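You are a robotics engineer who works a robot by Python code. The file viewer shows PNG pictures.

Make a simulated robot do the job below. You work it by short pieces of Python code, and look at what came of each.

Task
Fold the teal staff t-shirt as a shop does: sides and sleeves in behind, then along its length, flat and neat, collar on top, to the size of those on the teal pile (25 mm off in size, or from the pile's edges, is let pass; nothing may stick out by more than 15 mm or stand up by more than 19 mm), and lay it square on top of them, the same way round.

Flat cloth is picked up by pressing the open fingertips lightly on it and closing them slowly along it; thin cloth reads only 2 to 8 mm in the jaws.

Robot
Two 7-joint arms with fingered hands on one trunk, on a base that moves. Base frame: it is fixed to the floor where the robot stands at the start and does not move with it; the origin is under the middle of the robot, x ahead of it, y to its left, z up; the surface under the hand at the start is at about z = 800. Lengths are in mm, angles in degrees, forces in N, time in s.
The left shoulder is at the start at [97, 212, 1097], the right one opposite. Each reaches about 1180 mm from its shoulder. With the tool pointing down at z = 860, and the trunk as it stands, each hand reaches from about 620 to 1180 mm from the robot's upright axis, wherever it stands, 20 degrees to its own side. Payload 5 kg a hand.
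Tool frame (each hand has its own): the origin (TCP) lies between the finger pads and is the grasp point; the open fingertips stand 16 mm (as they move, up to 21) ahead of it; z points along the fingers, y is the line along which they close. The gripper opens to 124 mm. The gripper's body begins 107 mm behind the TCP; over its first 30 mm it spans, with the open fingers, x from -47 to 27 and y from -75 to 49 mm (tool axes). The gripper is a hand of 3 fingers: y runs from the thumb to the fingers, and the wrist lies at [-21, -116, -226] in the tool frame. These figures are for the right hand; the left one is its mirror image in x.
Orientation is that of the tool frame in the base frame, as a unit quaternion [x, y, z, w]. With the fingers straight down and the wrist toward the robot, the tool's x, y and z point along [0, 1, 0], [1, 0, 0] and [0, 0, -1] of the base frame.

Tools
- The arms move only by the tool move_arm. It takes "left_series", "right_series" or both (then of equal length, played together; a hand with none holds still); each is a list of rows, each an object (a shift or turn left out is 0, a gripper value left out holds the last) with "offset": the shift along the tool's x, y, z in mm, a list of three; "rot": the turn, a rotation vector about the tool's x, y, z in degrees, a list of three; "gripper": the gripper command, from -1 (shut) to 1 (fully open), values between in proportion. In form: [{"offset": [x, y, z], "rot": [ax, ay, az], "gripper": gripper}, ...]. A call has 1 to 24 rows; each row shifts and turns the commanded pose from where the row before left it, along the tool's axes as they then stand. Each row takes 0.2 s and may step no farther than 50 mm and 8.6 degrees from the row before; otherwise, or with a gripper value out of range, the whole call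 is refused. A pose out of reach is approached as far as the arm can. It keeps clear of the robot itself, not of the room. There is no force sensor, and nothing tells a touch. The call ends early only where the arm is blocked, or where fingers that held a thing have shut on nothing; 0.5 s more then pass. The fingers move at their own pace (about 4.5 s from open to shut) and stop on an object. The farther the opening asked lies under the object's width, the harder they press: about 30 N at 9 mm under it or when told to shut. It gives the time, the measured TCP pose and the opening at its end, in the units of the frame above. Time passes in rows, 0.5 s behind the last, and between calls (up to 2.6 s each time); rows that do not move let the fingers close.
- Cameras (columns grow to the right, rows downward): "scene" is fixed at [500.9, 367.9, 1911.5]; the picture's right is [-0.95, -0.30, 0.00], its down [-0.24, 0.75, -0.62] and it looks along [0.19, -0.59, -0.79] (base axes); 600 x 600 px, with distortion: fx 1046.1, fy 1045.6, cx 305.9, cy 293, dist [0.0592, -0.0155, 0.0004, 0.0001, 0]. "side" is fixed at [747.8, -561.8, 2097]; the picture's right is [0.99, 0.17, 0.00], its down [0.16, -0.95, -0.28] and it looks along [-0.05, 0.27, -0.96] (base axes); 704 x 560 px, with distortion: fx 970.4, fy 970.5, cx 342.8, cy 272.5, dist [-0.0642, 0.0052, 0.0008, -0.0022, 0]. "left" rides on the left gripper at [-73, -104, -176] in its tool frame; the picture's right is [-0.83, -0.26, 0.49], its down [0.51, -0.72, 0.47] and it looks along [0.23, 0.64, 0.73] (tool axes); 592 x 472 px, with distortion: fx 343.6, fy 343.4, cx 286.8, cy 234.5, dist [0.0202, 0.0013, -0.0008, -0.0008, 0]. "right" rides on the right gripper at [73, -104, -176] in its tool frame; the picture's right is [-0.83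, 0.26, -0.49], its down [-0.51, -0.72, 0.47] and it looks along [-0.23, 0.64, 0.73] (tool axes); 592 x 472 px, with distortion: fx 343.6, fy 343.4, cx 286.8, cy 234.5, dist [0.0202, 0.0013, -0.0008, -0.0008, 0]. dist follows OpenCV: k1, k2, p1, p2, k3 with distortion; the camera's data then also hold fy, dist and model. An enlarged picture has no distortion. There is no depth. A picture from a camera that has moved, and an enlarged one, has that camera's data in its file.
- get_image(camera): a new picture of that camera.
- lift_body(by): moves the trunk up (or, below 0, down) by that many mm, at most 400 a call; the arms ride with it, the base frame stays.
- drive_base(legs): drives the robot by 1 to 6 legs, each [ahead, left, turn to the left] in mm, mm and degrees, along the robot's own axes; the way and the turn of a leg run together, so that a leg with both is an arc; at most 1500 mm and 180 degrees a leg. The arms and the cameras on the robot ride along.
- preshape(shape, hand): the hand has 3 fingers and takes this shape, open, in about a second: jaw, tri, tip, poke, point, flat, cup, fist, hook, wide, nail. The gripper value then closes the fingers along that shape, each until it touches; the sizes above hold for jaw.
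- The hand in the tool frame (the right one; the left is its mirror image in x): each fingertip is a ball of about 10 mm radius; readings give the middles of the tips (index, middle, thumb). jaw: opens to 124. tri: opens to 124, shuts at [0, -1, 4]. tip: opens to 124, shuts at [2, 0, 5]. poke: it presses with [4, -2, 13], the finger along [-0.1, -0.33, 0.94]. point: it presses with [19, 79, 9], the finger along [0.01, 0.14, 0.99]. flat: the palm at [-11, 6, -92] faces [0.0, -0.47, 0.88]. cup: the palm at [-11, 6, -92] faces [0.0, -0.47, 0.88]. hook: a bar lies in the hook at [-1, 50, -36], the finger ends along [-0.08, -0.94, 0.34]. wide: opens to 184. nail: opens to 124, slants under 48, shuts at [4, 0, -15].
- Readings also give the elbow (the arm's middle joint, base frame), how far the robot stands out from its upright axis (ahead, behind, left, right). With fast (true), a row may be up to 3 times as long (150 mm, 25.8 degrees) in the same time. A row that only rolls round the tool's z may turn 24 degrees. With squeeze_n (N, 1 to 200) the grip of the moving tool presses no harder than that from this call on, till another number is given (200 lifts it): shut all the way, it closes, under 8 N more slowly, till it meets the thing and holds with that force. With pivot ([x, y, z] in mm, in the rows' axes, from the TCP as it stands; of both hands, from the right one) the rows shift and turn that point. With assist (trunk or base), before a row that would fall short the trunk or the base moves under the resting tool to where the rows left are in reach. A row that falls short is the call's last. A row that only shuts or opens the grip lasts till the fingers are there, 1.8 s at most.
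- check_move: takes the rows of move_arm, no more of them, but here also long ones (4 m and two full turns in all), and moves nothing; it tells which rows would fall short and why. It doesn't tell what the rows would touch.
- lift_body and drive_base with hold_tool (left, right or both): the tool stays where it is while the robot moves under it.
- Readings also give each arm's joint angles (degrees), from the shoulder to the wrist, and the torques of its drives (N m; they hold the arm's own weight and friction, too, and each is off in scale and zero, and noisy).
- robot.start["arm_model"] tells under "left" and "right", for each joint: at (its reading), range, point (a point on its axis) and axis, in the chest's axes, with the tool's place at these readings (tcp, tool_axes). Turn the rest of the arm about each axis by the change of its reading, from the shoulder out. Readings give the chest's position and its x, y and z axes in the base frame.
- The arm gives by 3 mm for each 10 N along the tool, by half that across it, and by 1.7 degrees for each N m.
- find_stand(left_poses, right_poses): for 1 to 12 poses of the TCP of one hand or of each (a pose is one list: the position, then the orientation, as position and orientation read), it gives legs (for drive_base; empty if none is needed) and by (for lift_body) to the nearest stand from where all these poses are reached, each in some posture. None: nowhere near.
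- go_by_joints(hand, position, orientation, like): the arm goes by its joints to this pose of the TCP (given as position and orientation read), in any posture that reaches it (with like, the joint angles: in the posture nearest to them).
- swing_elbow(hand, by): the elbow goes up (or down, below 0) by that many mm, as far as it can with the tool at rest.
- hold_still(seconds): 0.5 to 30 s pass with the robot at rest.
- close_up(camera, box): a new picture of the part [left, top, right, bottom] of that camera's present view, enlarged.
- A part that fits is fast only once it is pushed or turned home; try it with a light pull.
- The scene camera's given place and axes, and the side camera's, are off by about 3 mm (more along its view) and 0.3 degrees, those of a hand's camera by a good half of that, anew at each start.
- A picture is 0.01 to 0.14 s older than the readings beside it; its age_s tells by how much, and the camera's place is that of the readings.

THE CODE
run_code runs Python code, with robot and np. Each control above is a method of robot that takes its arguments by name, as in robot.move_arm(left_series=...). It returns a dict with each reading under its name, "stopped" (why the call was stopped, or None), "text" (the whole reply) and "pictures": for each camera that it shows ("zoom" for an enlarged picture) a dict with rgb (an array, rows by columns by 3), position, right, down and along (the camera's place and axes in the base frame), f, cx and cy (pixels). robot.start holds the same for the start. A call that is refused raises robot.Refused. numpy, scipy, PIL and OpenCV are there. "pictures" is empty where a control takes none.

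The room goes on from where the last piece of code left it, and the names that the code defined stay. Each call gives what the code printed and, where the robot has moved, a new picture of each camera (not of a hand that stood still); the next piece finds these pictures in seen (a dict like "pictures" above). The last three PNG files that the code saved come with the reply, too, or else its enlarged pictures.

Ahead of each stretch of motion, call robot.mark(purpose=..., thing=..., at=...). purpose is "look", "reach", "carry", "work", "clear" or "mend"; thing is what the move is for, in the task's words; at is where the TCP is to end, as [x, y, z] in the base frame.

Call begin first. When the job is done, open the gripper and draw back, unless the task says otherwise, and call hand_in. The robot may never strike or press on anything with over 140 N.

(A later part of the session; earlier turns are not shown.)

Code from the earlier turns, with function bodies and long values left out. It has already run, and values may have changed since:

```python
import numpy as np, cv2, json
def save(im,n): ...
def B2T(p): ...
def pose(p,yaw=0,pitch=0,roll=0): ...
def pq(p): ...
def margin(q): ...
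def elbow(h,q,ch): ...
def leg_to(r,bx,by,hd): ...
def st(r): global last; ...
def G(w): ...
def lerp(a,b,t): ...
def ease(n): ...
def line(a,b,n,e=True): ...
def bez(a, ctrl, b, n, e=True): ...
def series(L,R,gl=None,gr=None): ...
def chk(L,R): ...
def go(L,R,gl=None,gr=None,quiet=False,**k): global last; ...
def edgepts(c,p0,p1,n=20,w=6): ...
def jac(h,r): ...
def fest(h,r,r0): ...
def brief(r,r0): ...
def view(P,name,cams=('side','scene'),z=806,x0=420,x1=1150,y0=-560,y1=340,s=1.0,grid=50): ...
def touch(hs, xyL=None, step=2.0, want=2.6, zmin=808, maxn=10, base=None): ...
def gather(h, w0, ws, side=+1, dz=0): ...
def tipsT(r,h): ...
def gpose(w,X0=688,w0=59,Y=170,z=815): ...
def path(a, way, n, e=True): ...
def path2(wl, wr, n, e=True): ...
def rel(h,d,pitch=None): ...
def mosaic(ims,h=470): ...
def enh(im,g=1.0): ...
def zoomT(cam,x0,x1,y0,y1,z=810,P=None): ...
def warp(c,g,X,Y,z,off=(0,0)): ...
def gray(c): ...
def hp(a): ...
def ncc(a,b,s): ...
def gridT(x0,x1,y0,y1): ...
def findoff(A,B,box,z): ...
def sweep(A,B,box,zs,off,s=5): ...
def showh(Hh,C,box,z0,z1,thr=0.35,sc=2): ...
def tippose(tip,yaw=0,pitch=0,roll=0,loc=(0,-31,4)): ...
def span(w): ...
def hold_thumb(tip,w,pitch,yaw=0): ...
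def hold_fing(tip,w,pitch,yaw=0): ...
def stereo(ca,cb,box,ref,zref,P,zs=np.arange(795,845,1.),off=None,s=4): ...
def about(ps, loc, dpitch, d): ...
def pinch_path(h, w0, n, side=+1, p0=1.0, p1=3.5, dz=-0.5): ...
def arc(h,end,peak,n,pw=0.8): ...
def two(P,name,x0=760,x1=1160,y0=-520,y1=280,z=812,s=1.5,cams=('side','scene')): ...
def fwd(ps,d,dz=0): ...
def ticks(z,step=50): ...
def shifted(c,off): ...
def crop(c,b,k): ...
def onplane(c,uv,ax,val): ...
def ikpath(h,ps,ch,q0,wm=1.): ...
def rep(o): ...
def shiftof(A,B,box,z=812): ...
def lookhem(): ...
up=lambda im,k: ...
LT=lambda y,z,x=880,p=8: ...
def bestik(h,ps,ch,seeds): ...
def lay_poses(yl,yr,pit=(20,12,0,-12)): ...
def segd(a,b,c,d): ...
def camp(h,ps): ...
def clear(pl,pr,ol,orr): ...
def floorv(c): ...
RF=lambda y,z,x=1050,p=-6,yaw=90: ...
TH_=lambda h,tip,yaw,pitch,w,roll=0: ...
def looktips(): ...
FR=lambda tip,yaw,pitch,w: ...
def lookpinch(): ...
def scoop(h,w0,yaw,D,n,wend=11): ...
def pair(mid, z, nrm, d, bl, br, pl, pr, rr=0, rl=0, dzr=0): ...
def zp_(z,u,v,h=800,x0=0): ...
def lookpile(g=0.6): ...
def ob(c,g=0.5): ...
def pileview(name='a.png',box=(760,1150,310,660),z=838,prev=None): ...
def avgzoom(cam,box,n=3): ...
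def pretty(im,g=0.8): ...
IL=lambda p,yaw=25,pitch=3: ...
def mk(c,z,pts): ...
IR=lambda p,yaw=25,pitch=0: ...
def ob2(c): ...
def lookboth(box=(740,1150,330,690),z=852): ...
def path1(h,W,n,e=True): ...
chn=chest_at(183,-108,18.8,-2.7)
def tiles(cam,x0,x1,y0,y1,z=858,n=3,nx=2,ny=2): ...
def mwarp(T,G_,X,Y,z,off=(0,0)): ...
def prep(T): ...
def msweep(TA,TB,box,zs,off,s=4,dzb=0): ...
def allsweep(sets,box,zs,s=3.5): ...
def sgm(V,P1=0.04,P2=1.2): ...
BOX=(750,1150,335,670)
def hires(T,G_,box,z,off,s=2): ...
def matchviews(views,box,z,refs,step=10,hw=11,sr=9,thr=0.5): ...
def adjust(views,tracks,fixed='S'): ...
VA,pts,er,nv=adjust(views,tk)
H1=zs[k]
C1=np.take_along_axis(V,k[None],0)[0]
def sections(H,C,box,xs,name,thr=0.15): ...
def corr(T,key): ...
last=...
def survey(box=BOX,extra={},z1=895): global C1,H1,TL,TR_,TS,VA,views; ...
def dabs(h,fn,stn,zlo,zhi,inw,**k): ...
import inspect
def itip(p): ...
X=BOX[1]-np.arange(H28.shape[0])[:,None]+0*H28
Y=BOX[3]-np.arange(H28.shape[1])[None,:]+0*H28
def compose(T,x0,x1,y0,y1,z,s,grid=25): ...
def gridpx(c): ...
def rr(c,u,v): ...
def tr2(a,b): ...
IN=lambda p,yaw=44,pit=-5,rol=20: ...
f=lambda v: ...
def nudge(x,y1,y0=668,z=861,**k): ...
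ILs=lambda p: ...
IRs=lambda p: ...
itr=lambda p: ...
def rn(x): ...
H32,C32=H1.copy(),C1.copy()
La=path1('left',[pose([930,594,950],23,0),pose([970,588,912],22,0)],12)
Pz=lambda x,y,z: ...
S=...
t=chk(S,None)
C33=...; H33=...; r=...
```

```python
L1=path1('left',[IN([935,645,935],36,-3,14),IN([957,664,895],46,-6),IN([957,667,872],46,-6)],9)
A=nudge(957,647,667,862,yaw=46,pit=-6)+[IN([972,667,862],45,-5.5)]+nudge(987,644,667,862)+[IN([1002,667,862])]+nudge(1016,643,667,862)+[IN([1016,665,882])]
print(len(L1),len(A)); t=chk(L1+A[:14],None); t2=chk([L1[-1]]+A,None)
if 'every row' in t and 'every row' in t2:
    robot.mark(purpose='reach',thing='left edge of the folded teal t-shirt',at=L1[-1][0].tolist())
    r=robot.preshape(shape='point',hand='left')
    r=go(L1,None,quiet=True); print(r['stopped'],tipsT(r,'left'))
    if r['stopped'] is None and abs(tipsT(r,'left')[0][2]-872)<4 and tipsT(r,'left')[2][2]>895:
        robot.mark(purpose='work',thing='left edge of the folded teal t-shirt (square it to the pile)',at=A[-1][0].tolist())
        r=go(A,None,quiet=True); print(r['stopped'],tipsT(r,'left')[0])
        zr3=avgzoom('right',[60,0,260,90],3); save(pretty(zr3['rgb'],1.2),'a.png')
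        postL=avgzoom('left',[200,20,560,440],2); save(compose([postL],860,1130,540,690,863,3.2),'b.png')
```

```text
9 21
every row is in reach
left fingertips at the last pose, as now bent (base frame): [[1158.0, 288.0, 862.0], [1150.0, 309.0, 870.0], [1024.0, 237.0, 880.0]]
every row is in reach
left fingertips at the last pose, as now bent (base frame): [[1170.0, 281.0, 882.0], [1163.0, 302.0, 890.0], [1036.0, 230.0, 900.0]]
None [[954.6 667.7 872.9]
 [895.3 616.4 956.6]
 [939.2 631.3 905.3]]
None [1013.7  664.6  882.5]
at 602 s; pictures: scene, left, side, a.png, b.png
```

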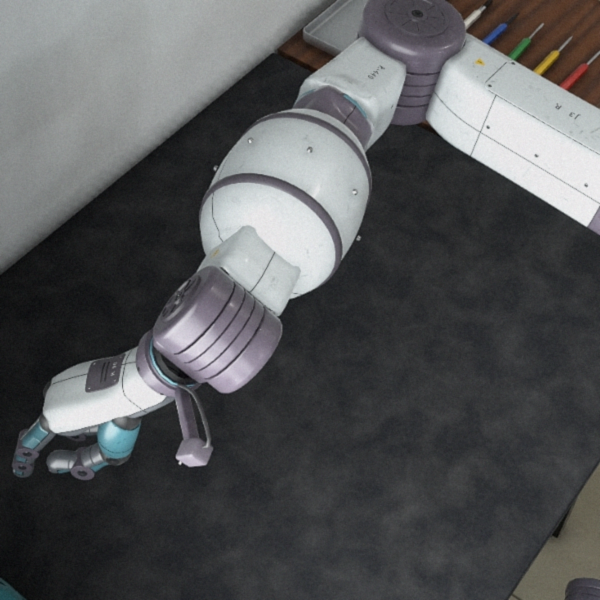

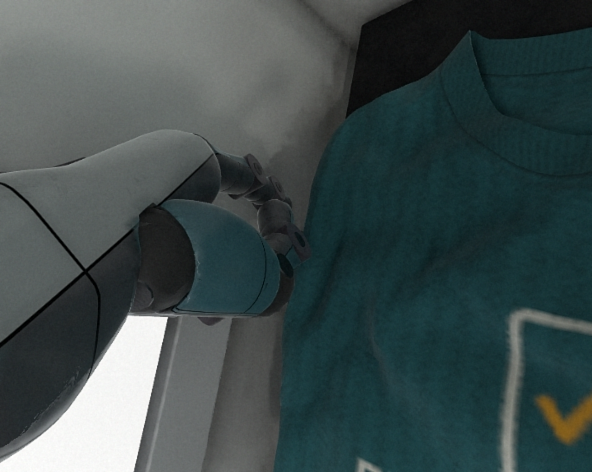

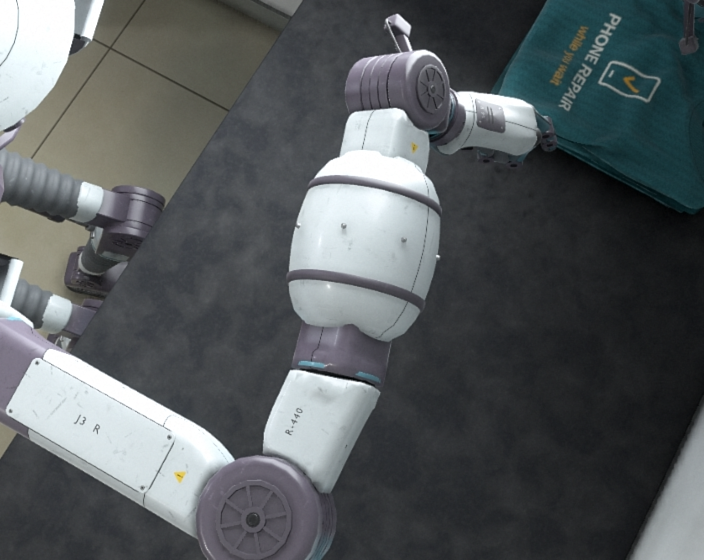

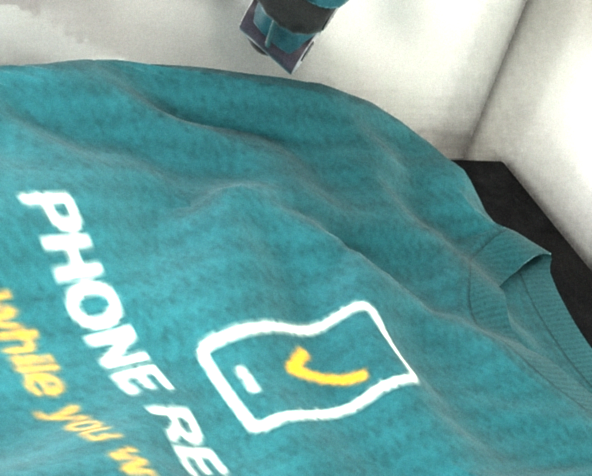

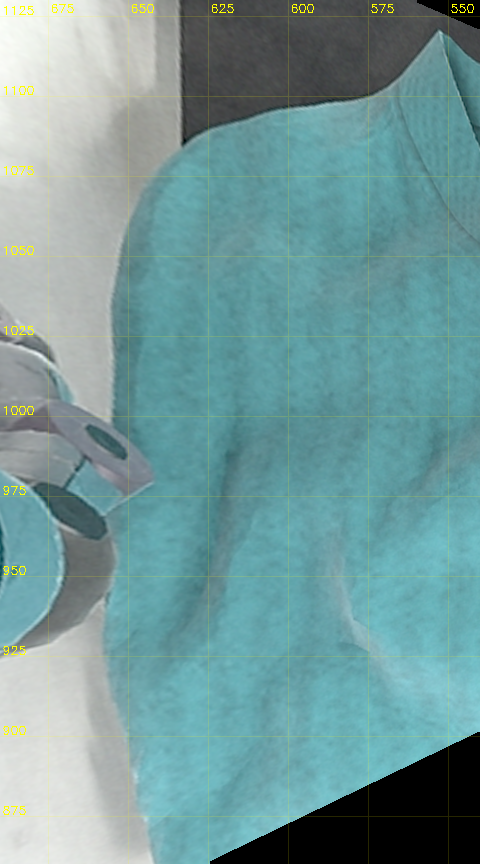

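```python
Lb=path1('left',[IN([1000,650,928],38,-3,13),pose([800,600,985],24,3)],9)
t=chk(Lb,None)
if 'every row' in t:
    robot.mark(purpose='clear',thing='folded teal t-shirt',at=Lb[-1][0].tolist())
    r=go(Lb,None,quiet=True); print(r['stopped'])
    VA33=VA
    im=survey(extra={'P':([postL],(5.1,2.8))}); H34,C34=H1.copy(),C1.copy()
    ins=(C34>0.2)&(X>785)&(X<1030)&(Y>385)&(Y<622); print(np.percentile(H34[ins],[5,25,50,75,90,95,99]))
    save(np.hstack([im,showh(H34-H33,np.minimum(C33,C34),BOX,-12,12,0.12,2.2)]),'c.png')
    save(np.hstack([compose(VA33['L'][0],750,1150,560,690,860,2.6),compose(VA['L'][0],750,1150,560,690,860,2.6),compose(VA33['R'][0],750,1150,560,690,860,2.6),compose(VA['R'][0],750,1150,560,690,860,2.6),compose(VA['S'][0],750,1150,560,690,860,2.6)]),'a.png')
    sections(H34,C34,BOX,[790,815,840,865,890,915,940,965,1000],'b.png')
```

```text
every row is in reach
left fingertips at the last pose, as now bent (base frame): [[1034.0, 273.0, 989.0], [943.0, 300.0, 1053.0], [993.0, 267.0, 1019.0]]
None
S 737 [0. 0. 0.] [0. 0. 0.]
L 678 [-0.5 -2.6 -3. ] [ 0.06  0.37 -0.18]
R 602 [ 0.9 -4.6  0.6] [-0.11 -0.09 -0.36]
P 192 [-1.3 -3.6 -2.5] [-0.04  0.6  -0.05]
res [0.10070438 0.21068009 0.43871543]
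[855. 860. 865. 870. 872. 873. 876.]
at 605 s; pictures: scene, left, side, c.png, a.png, b.png
```

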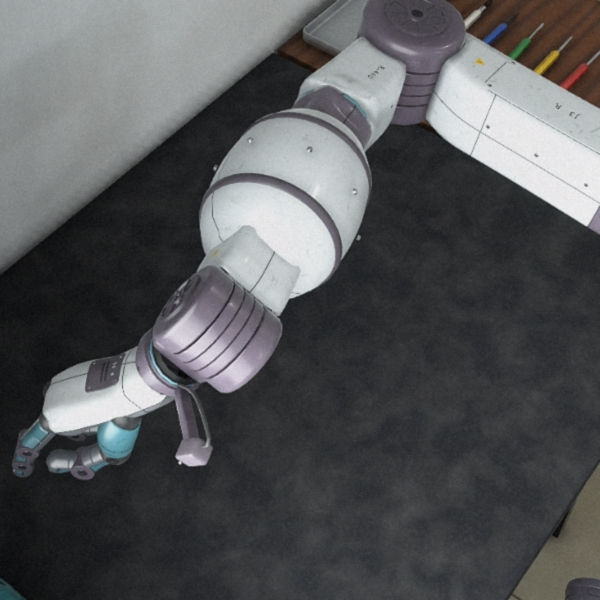

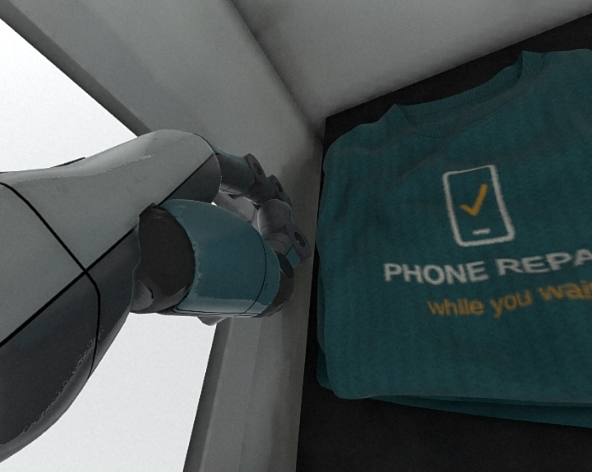

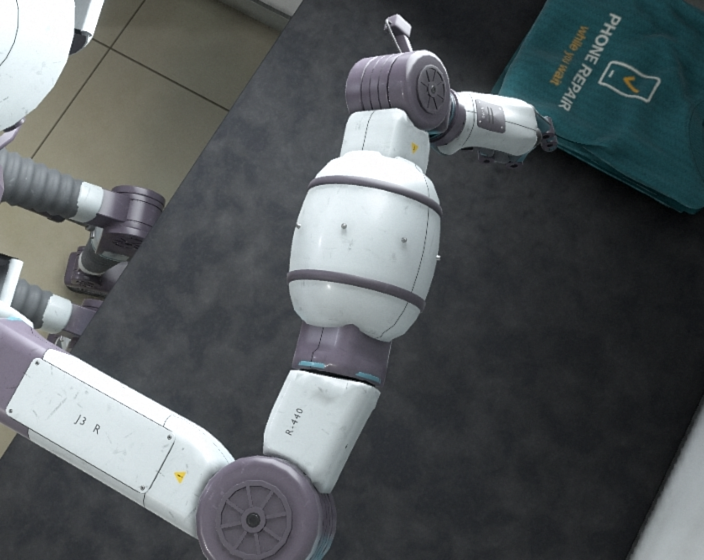

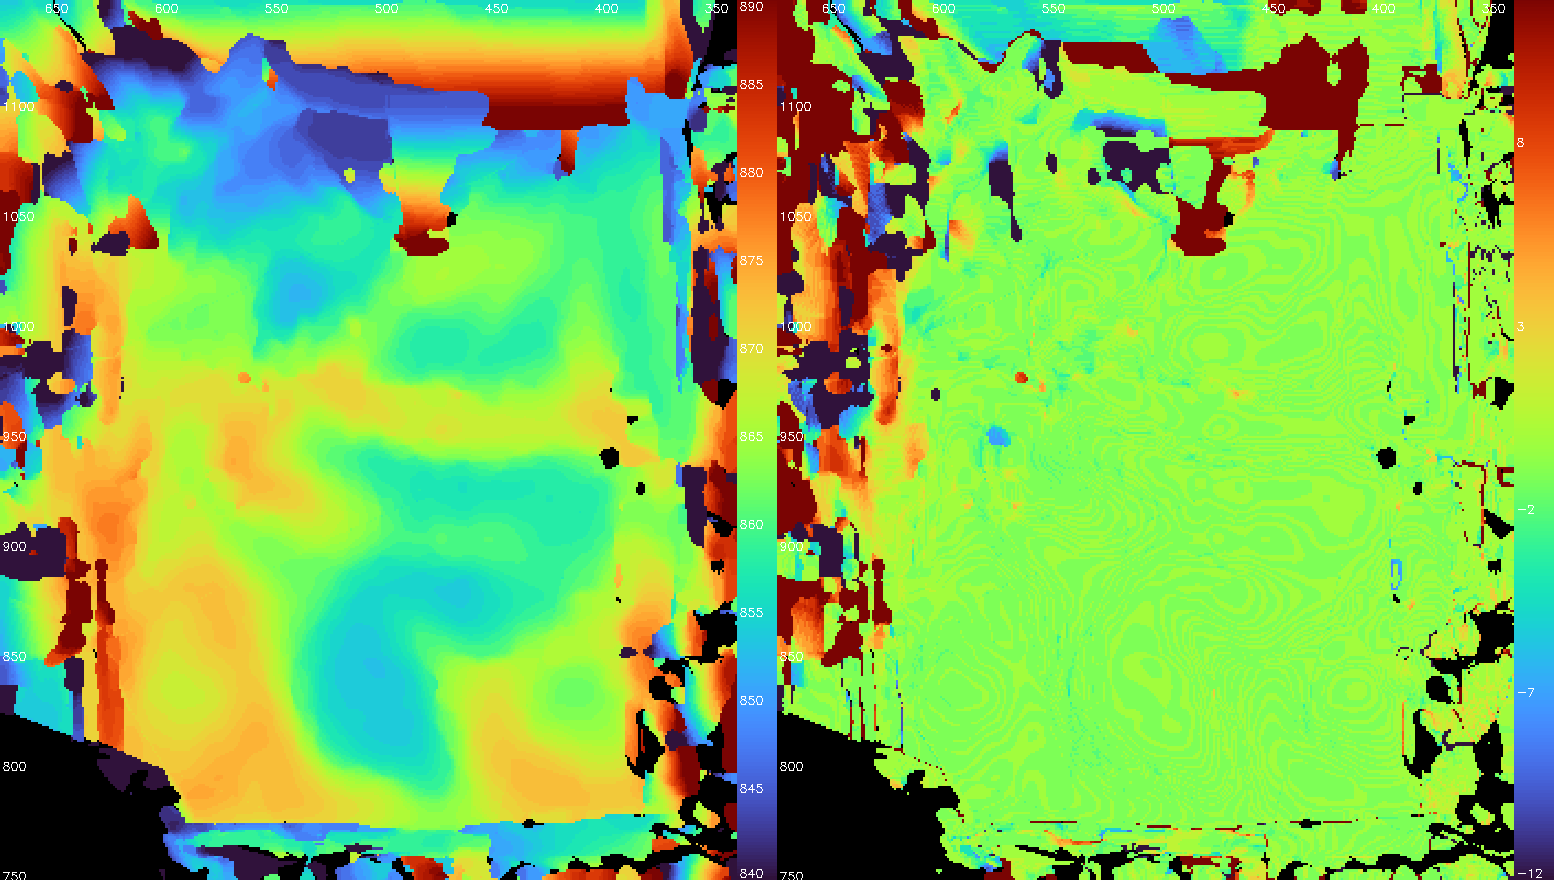

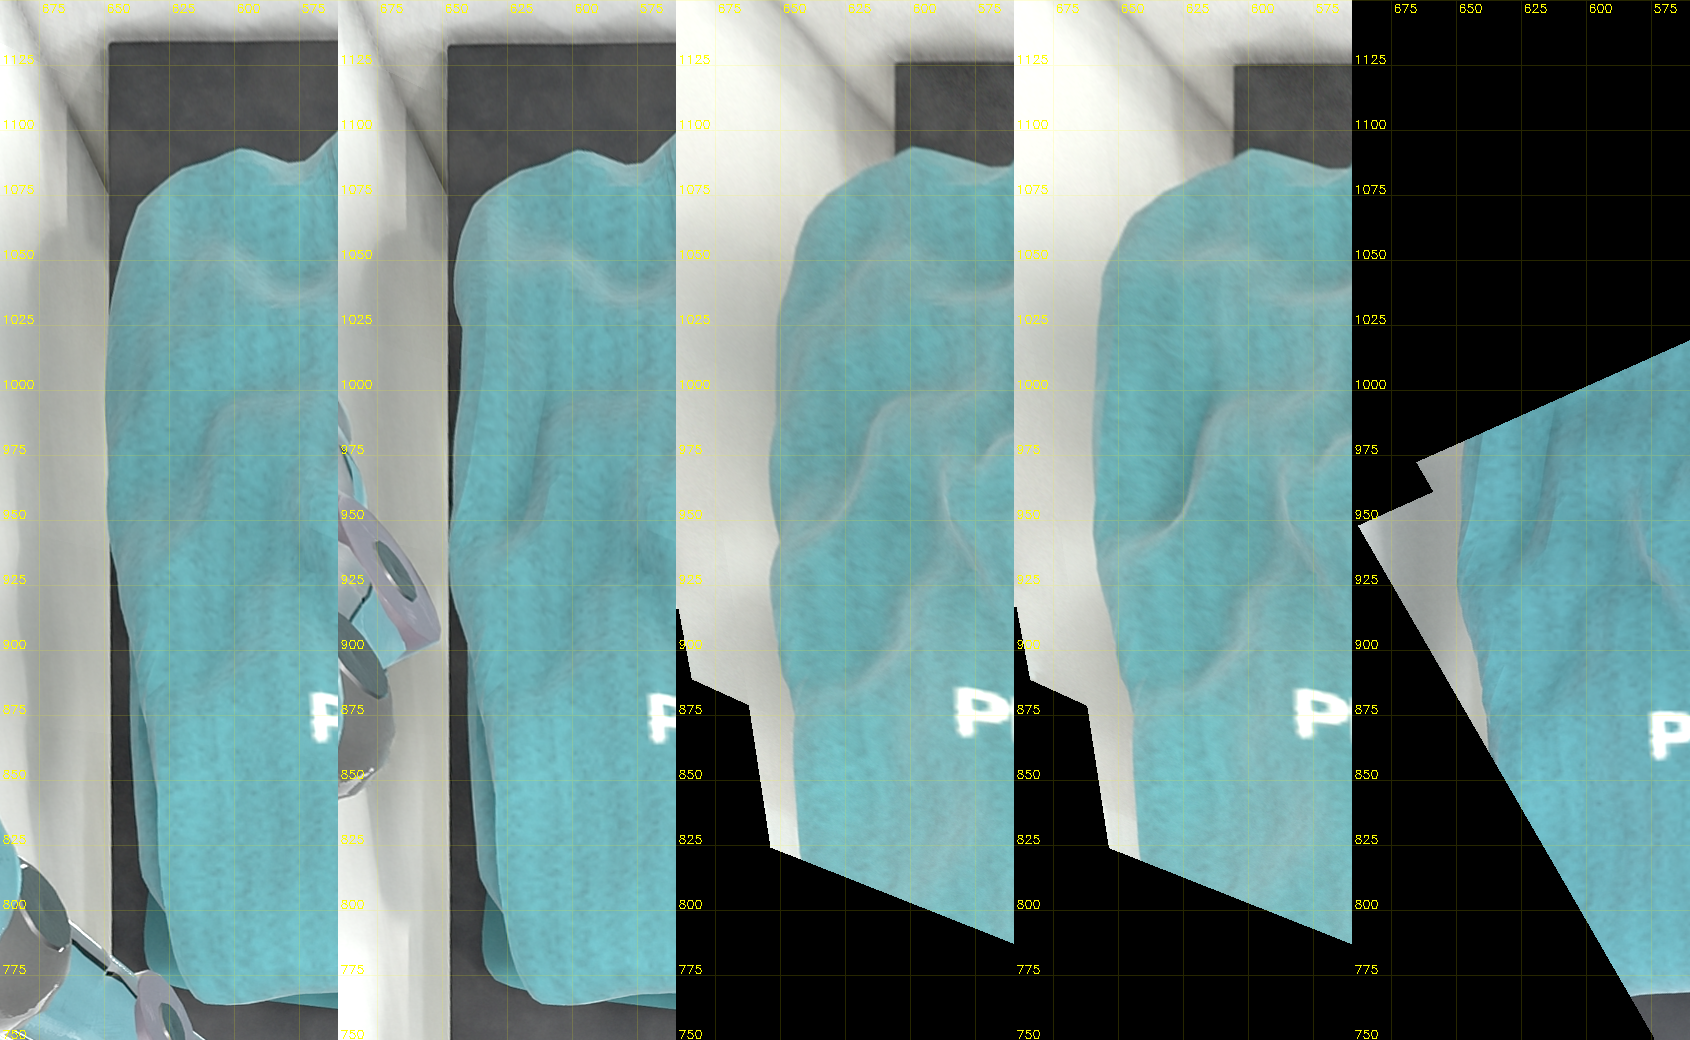

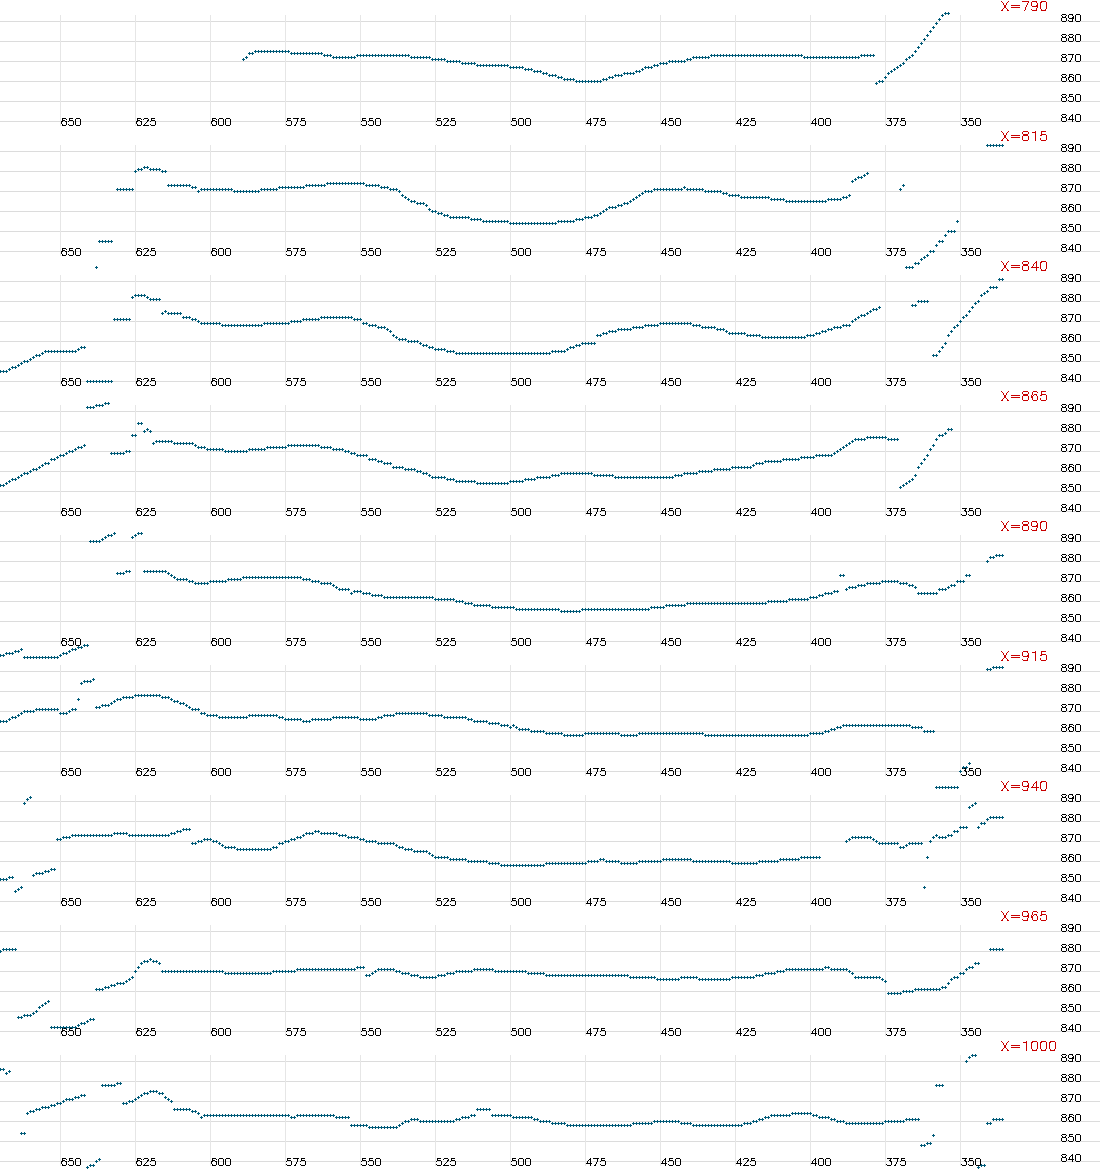

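```python
L6,R6=path2([pose([775,565,1045],26,3)],[pose([795,205,1020],28,2)],5)
rep(ikpath('left',L6,chn,last['left_joint angles'])[-1:]); print(np.round(B2T(last['left_elbow'])))
t=chk(L6,R6)
if 'every row' in t:
    robot.mark(purpose='clear',thing='folded teal t-shirt on the pile',at=L6[-1][0].tolist())
    r=go(L6,R6,quiet=True); print(r['stopped'],np.round(B2T(r['left_elbow'])))
    robot.preshape(shape='jaw',hand='left'); r=robot.preshape(shape='jaw',hand='right'); st(r)
    P=lookpile()
```

```text
[125, 71, -68, 104, 70, -80, 39] m 35 e 0.0 elbow [244, 602, 1105] wrist [651, 528, 1264]
[ 234.  598. 1156.]
every row is in reach
left fingertips at the last pose, as now bent (base frame): [[999.0, 252.0, 1049.0], [907.0, 276.0, 1113.0], [958.0, 244.0, 1078.0]]
right fingertips at the last pose, as now bent (base frame): [[892.0, -55.0, 1022.0], [808.0, -99.0, 1088.0], [850.0, -56.0, 1054.0]]
None [ 223.  598. 1165.]
t 608.5 stopped None base [183.0, -108.0] 18.8 chest z 1105.4
  left [772.7, 564.8, 1045.0] ypr [26.0, -2.8, -0.1] w 114.8 q [151.0, 72.0, -100.0, 104.0, 76.0, -71.0, 42.0]
     tips [[-9.0, 71.1, 3.3], [16.6, 71.9, 4.8], [0.6, -72.0, 1.9]] tq [24.65, -12.24, 21.67, -6.53, -0.37, 1.8, -0.63]
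  right [794.9, 203.7, 1019.3] ypr [28.3, -1.8, -0.1] w 115.5 q [137.0, 25.0, -83.0, 115.0, 66.0, -90.0, 80.0]
     tips [[8.2, 71.7, 3.9], [-15.6, 66.9, 5.3], [0.6, -67.5, 3.7]] tq [45.09, 0.47, 11.33, -3.58, -1.84, 0.13, 0.49]
at 611 s; pictures: scene, right, left, side, a.png, b.png
```

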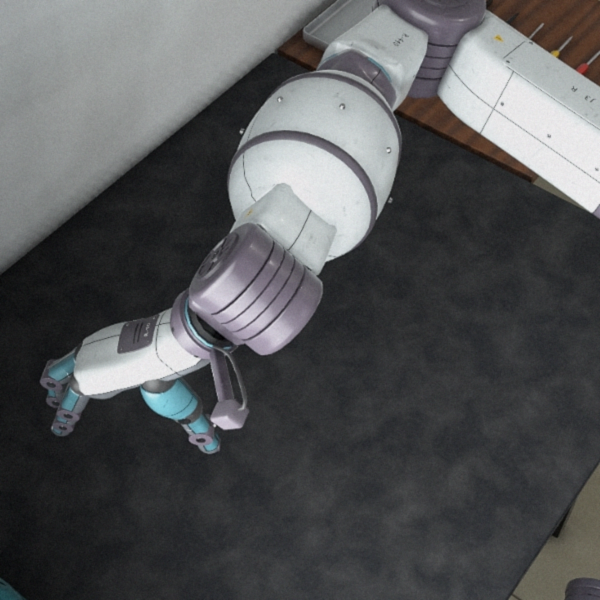

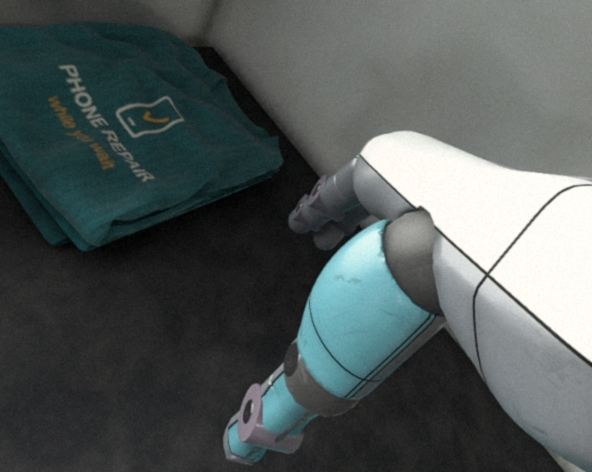

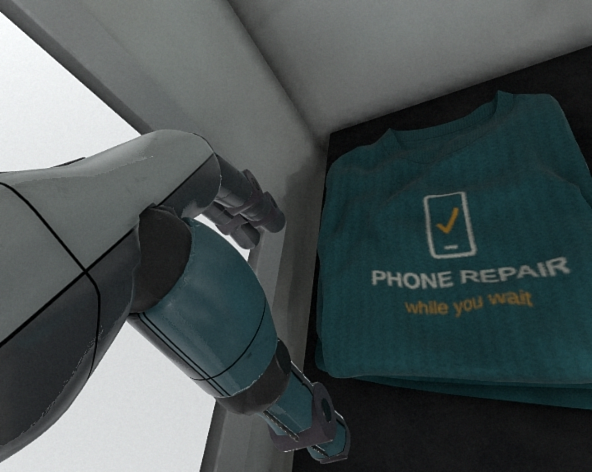

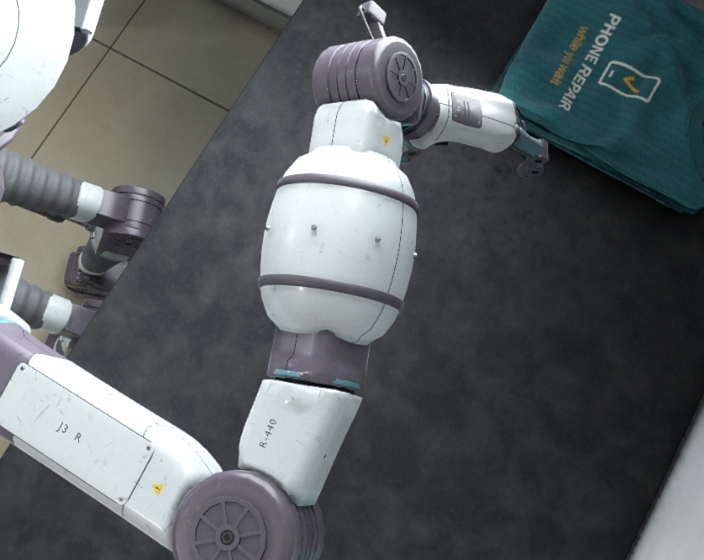

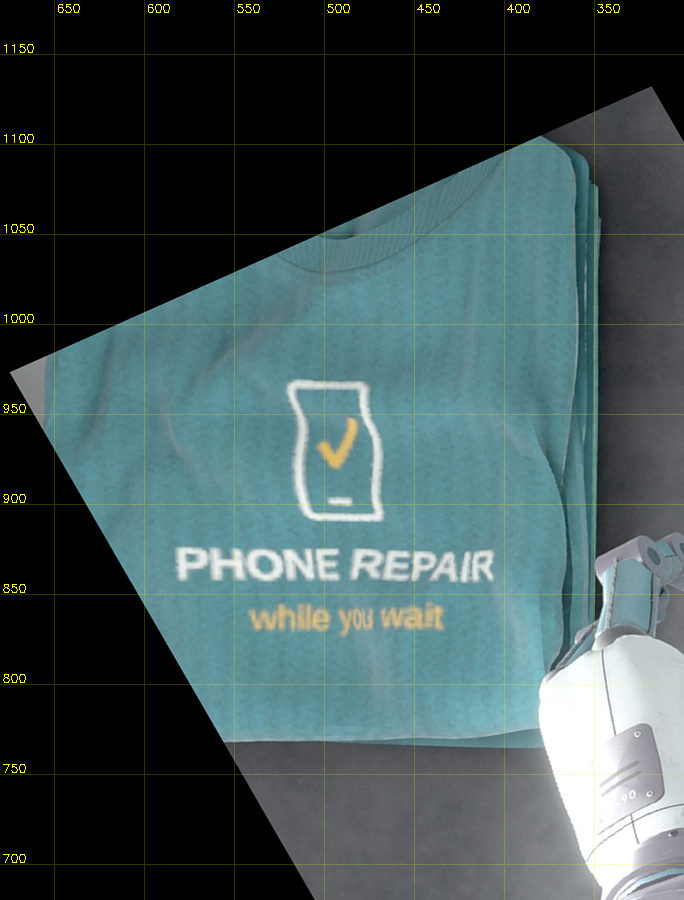

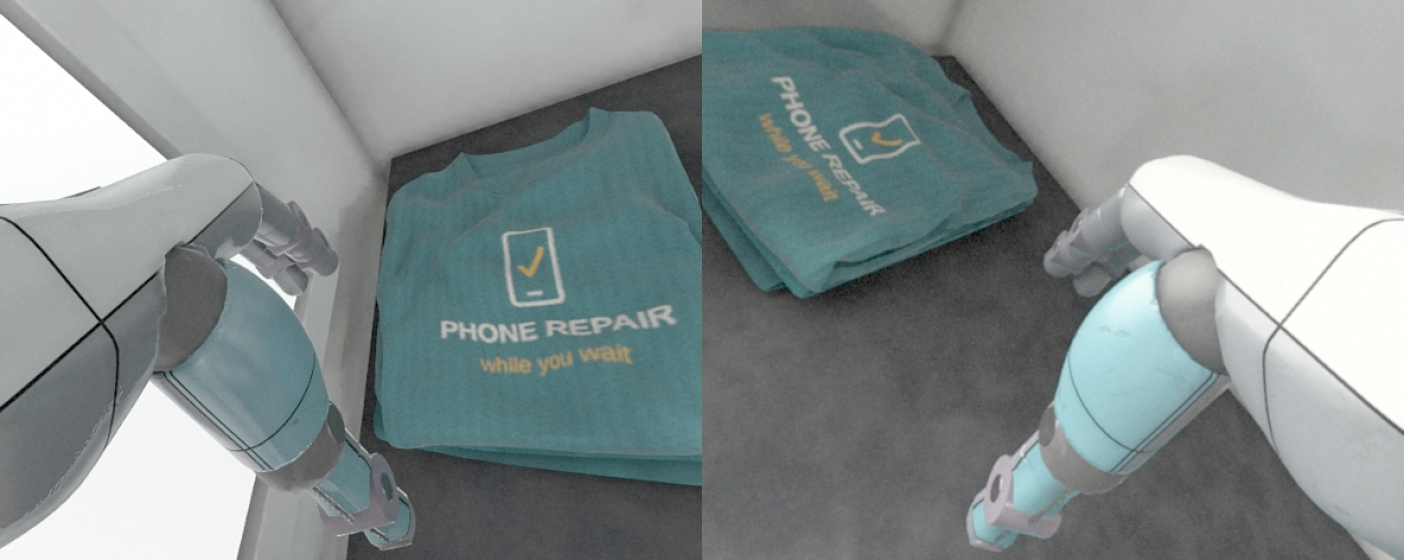

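Request:
hand_in()

```text
Handed in.
```

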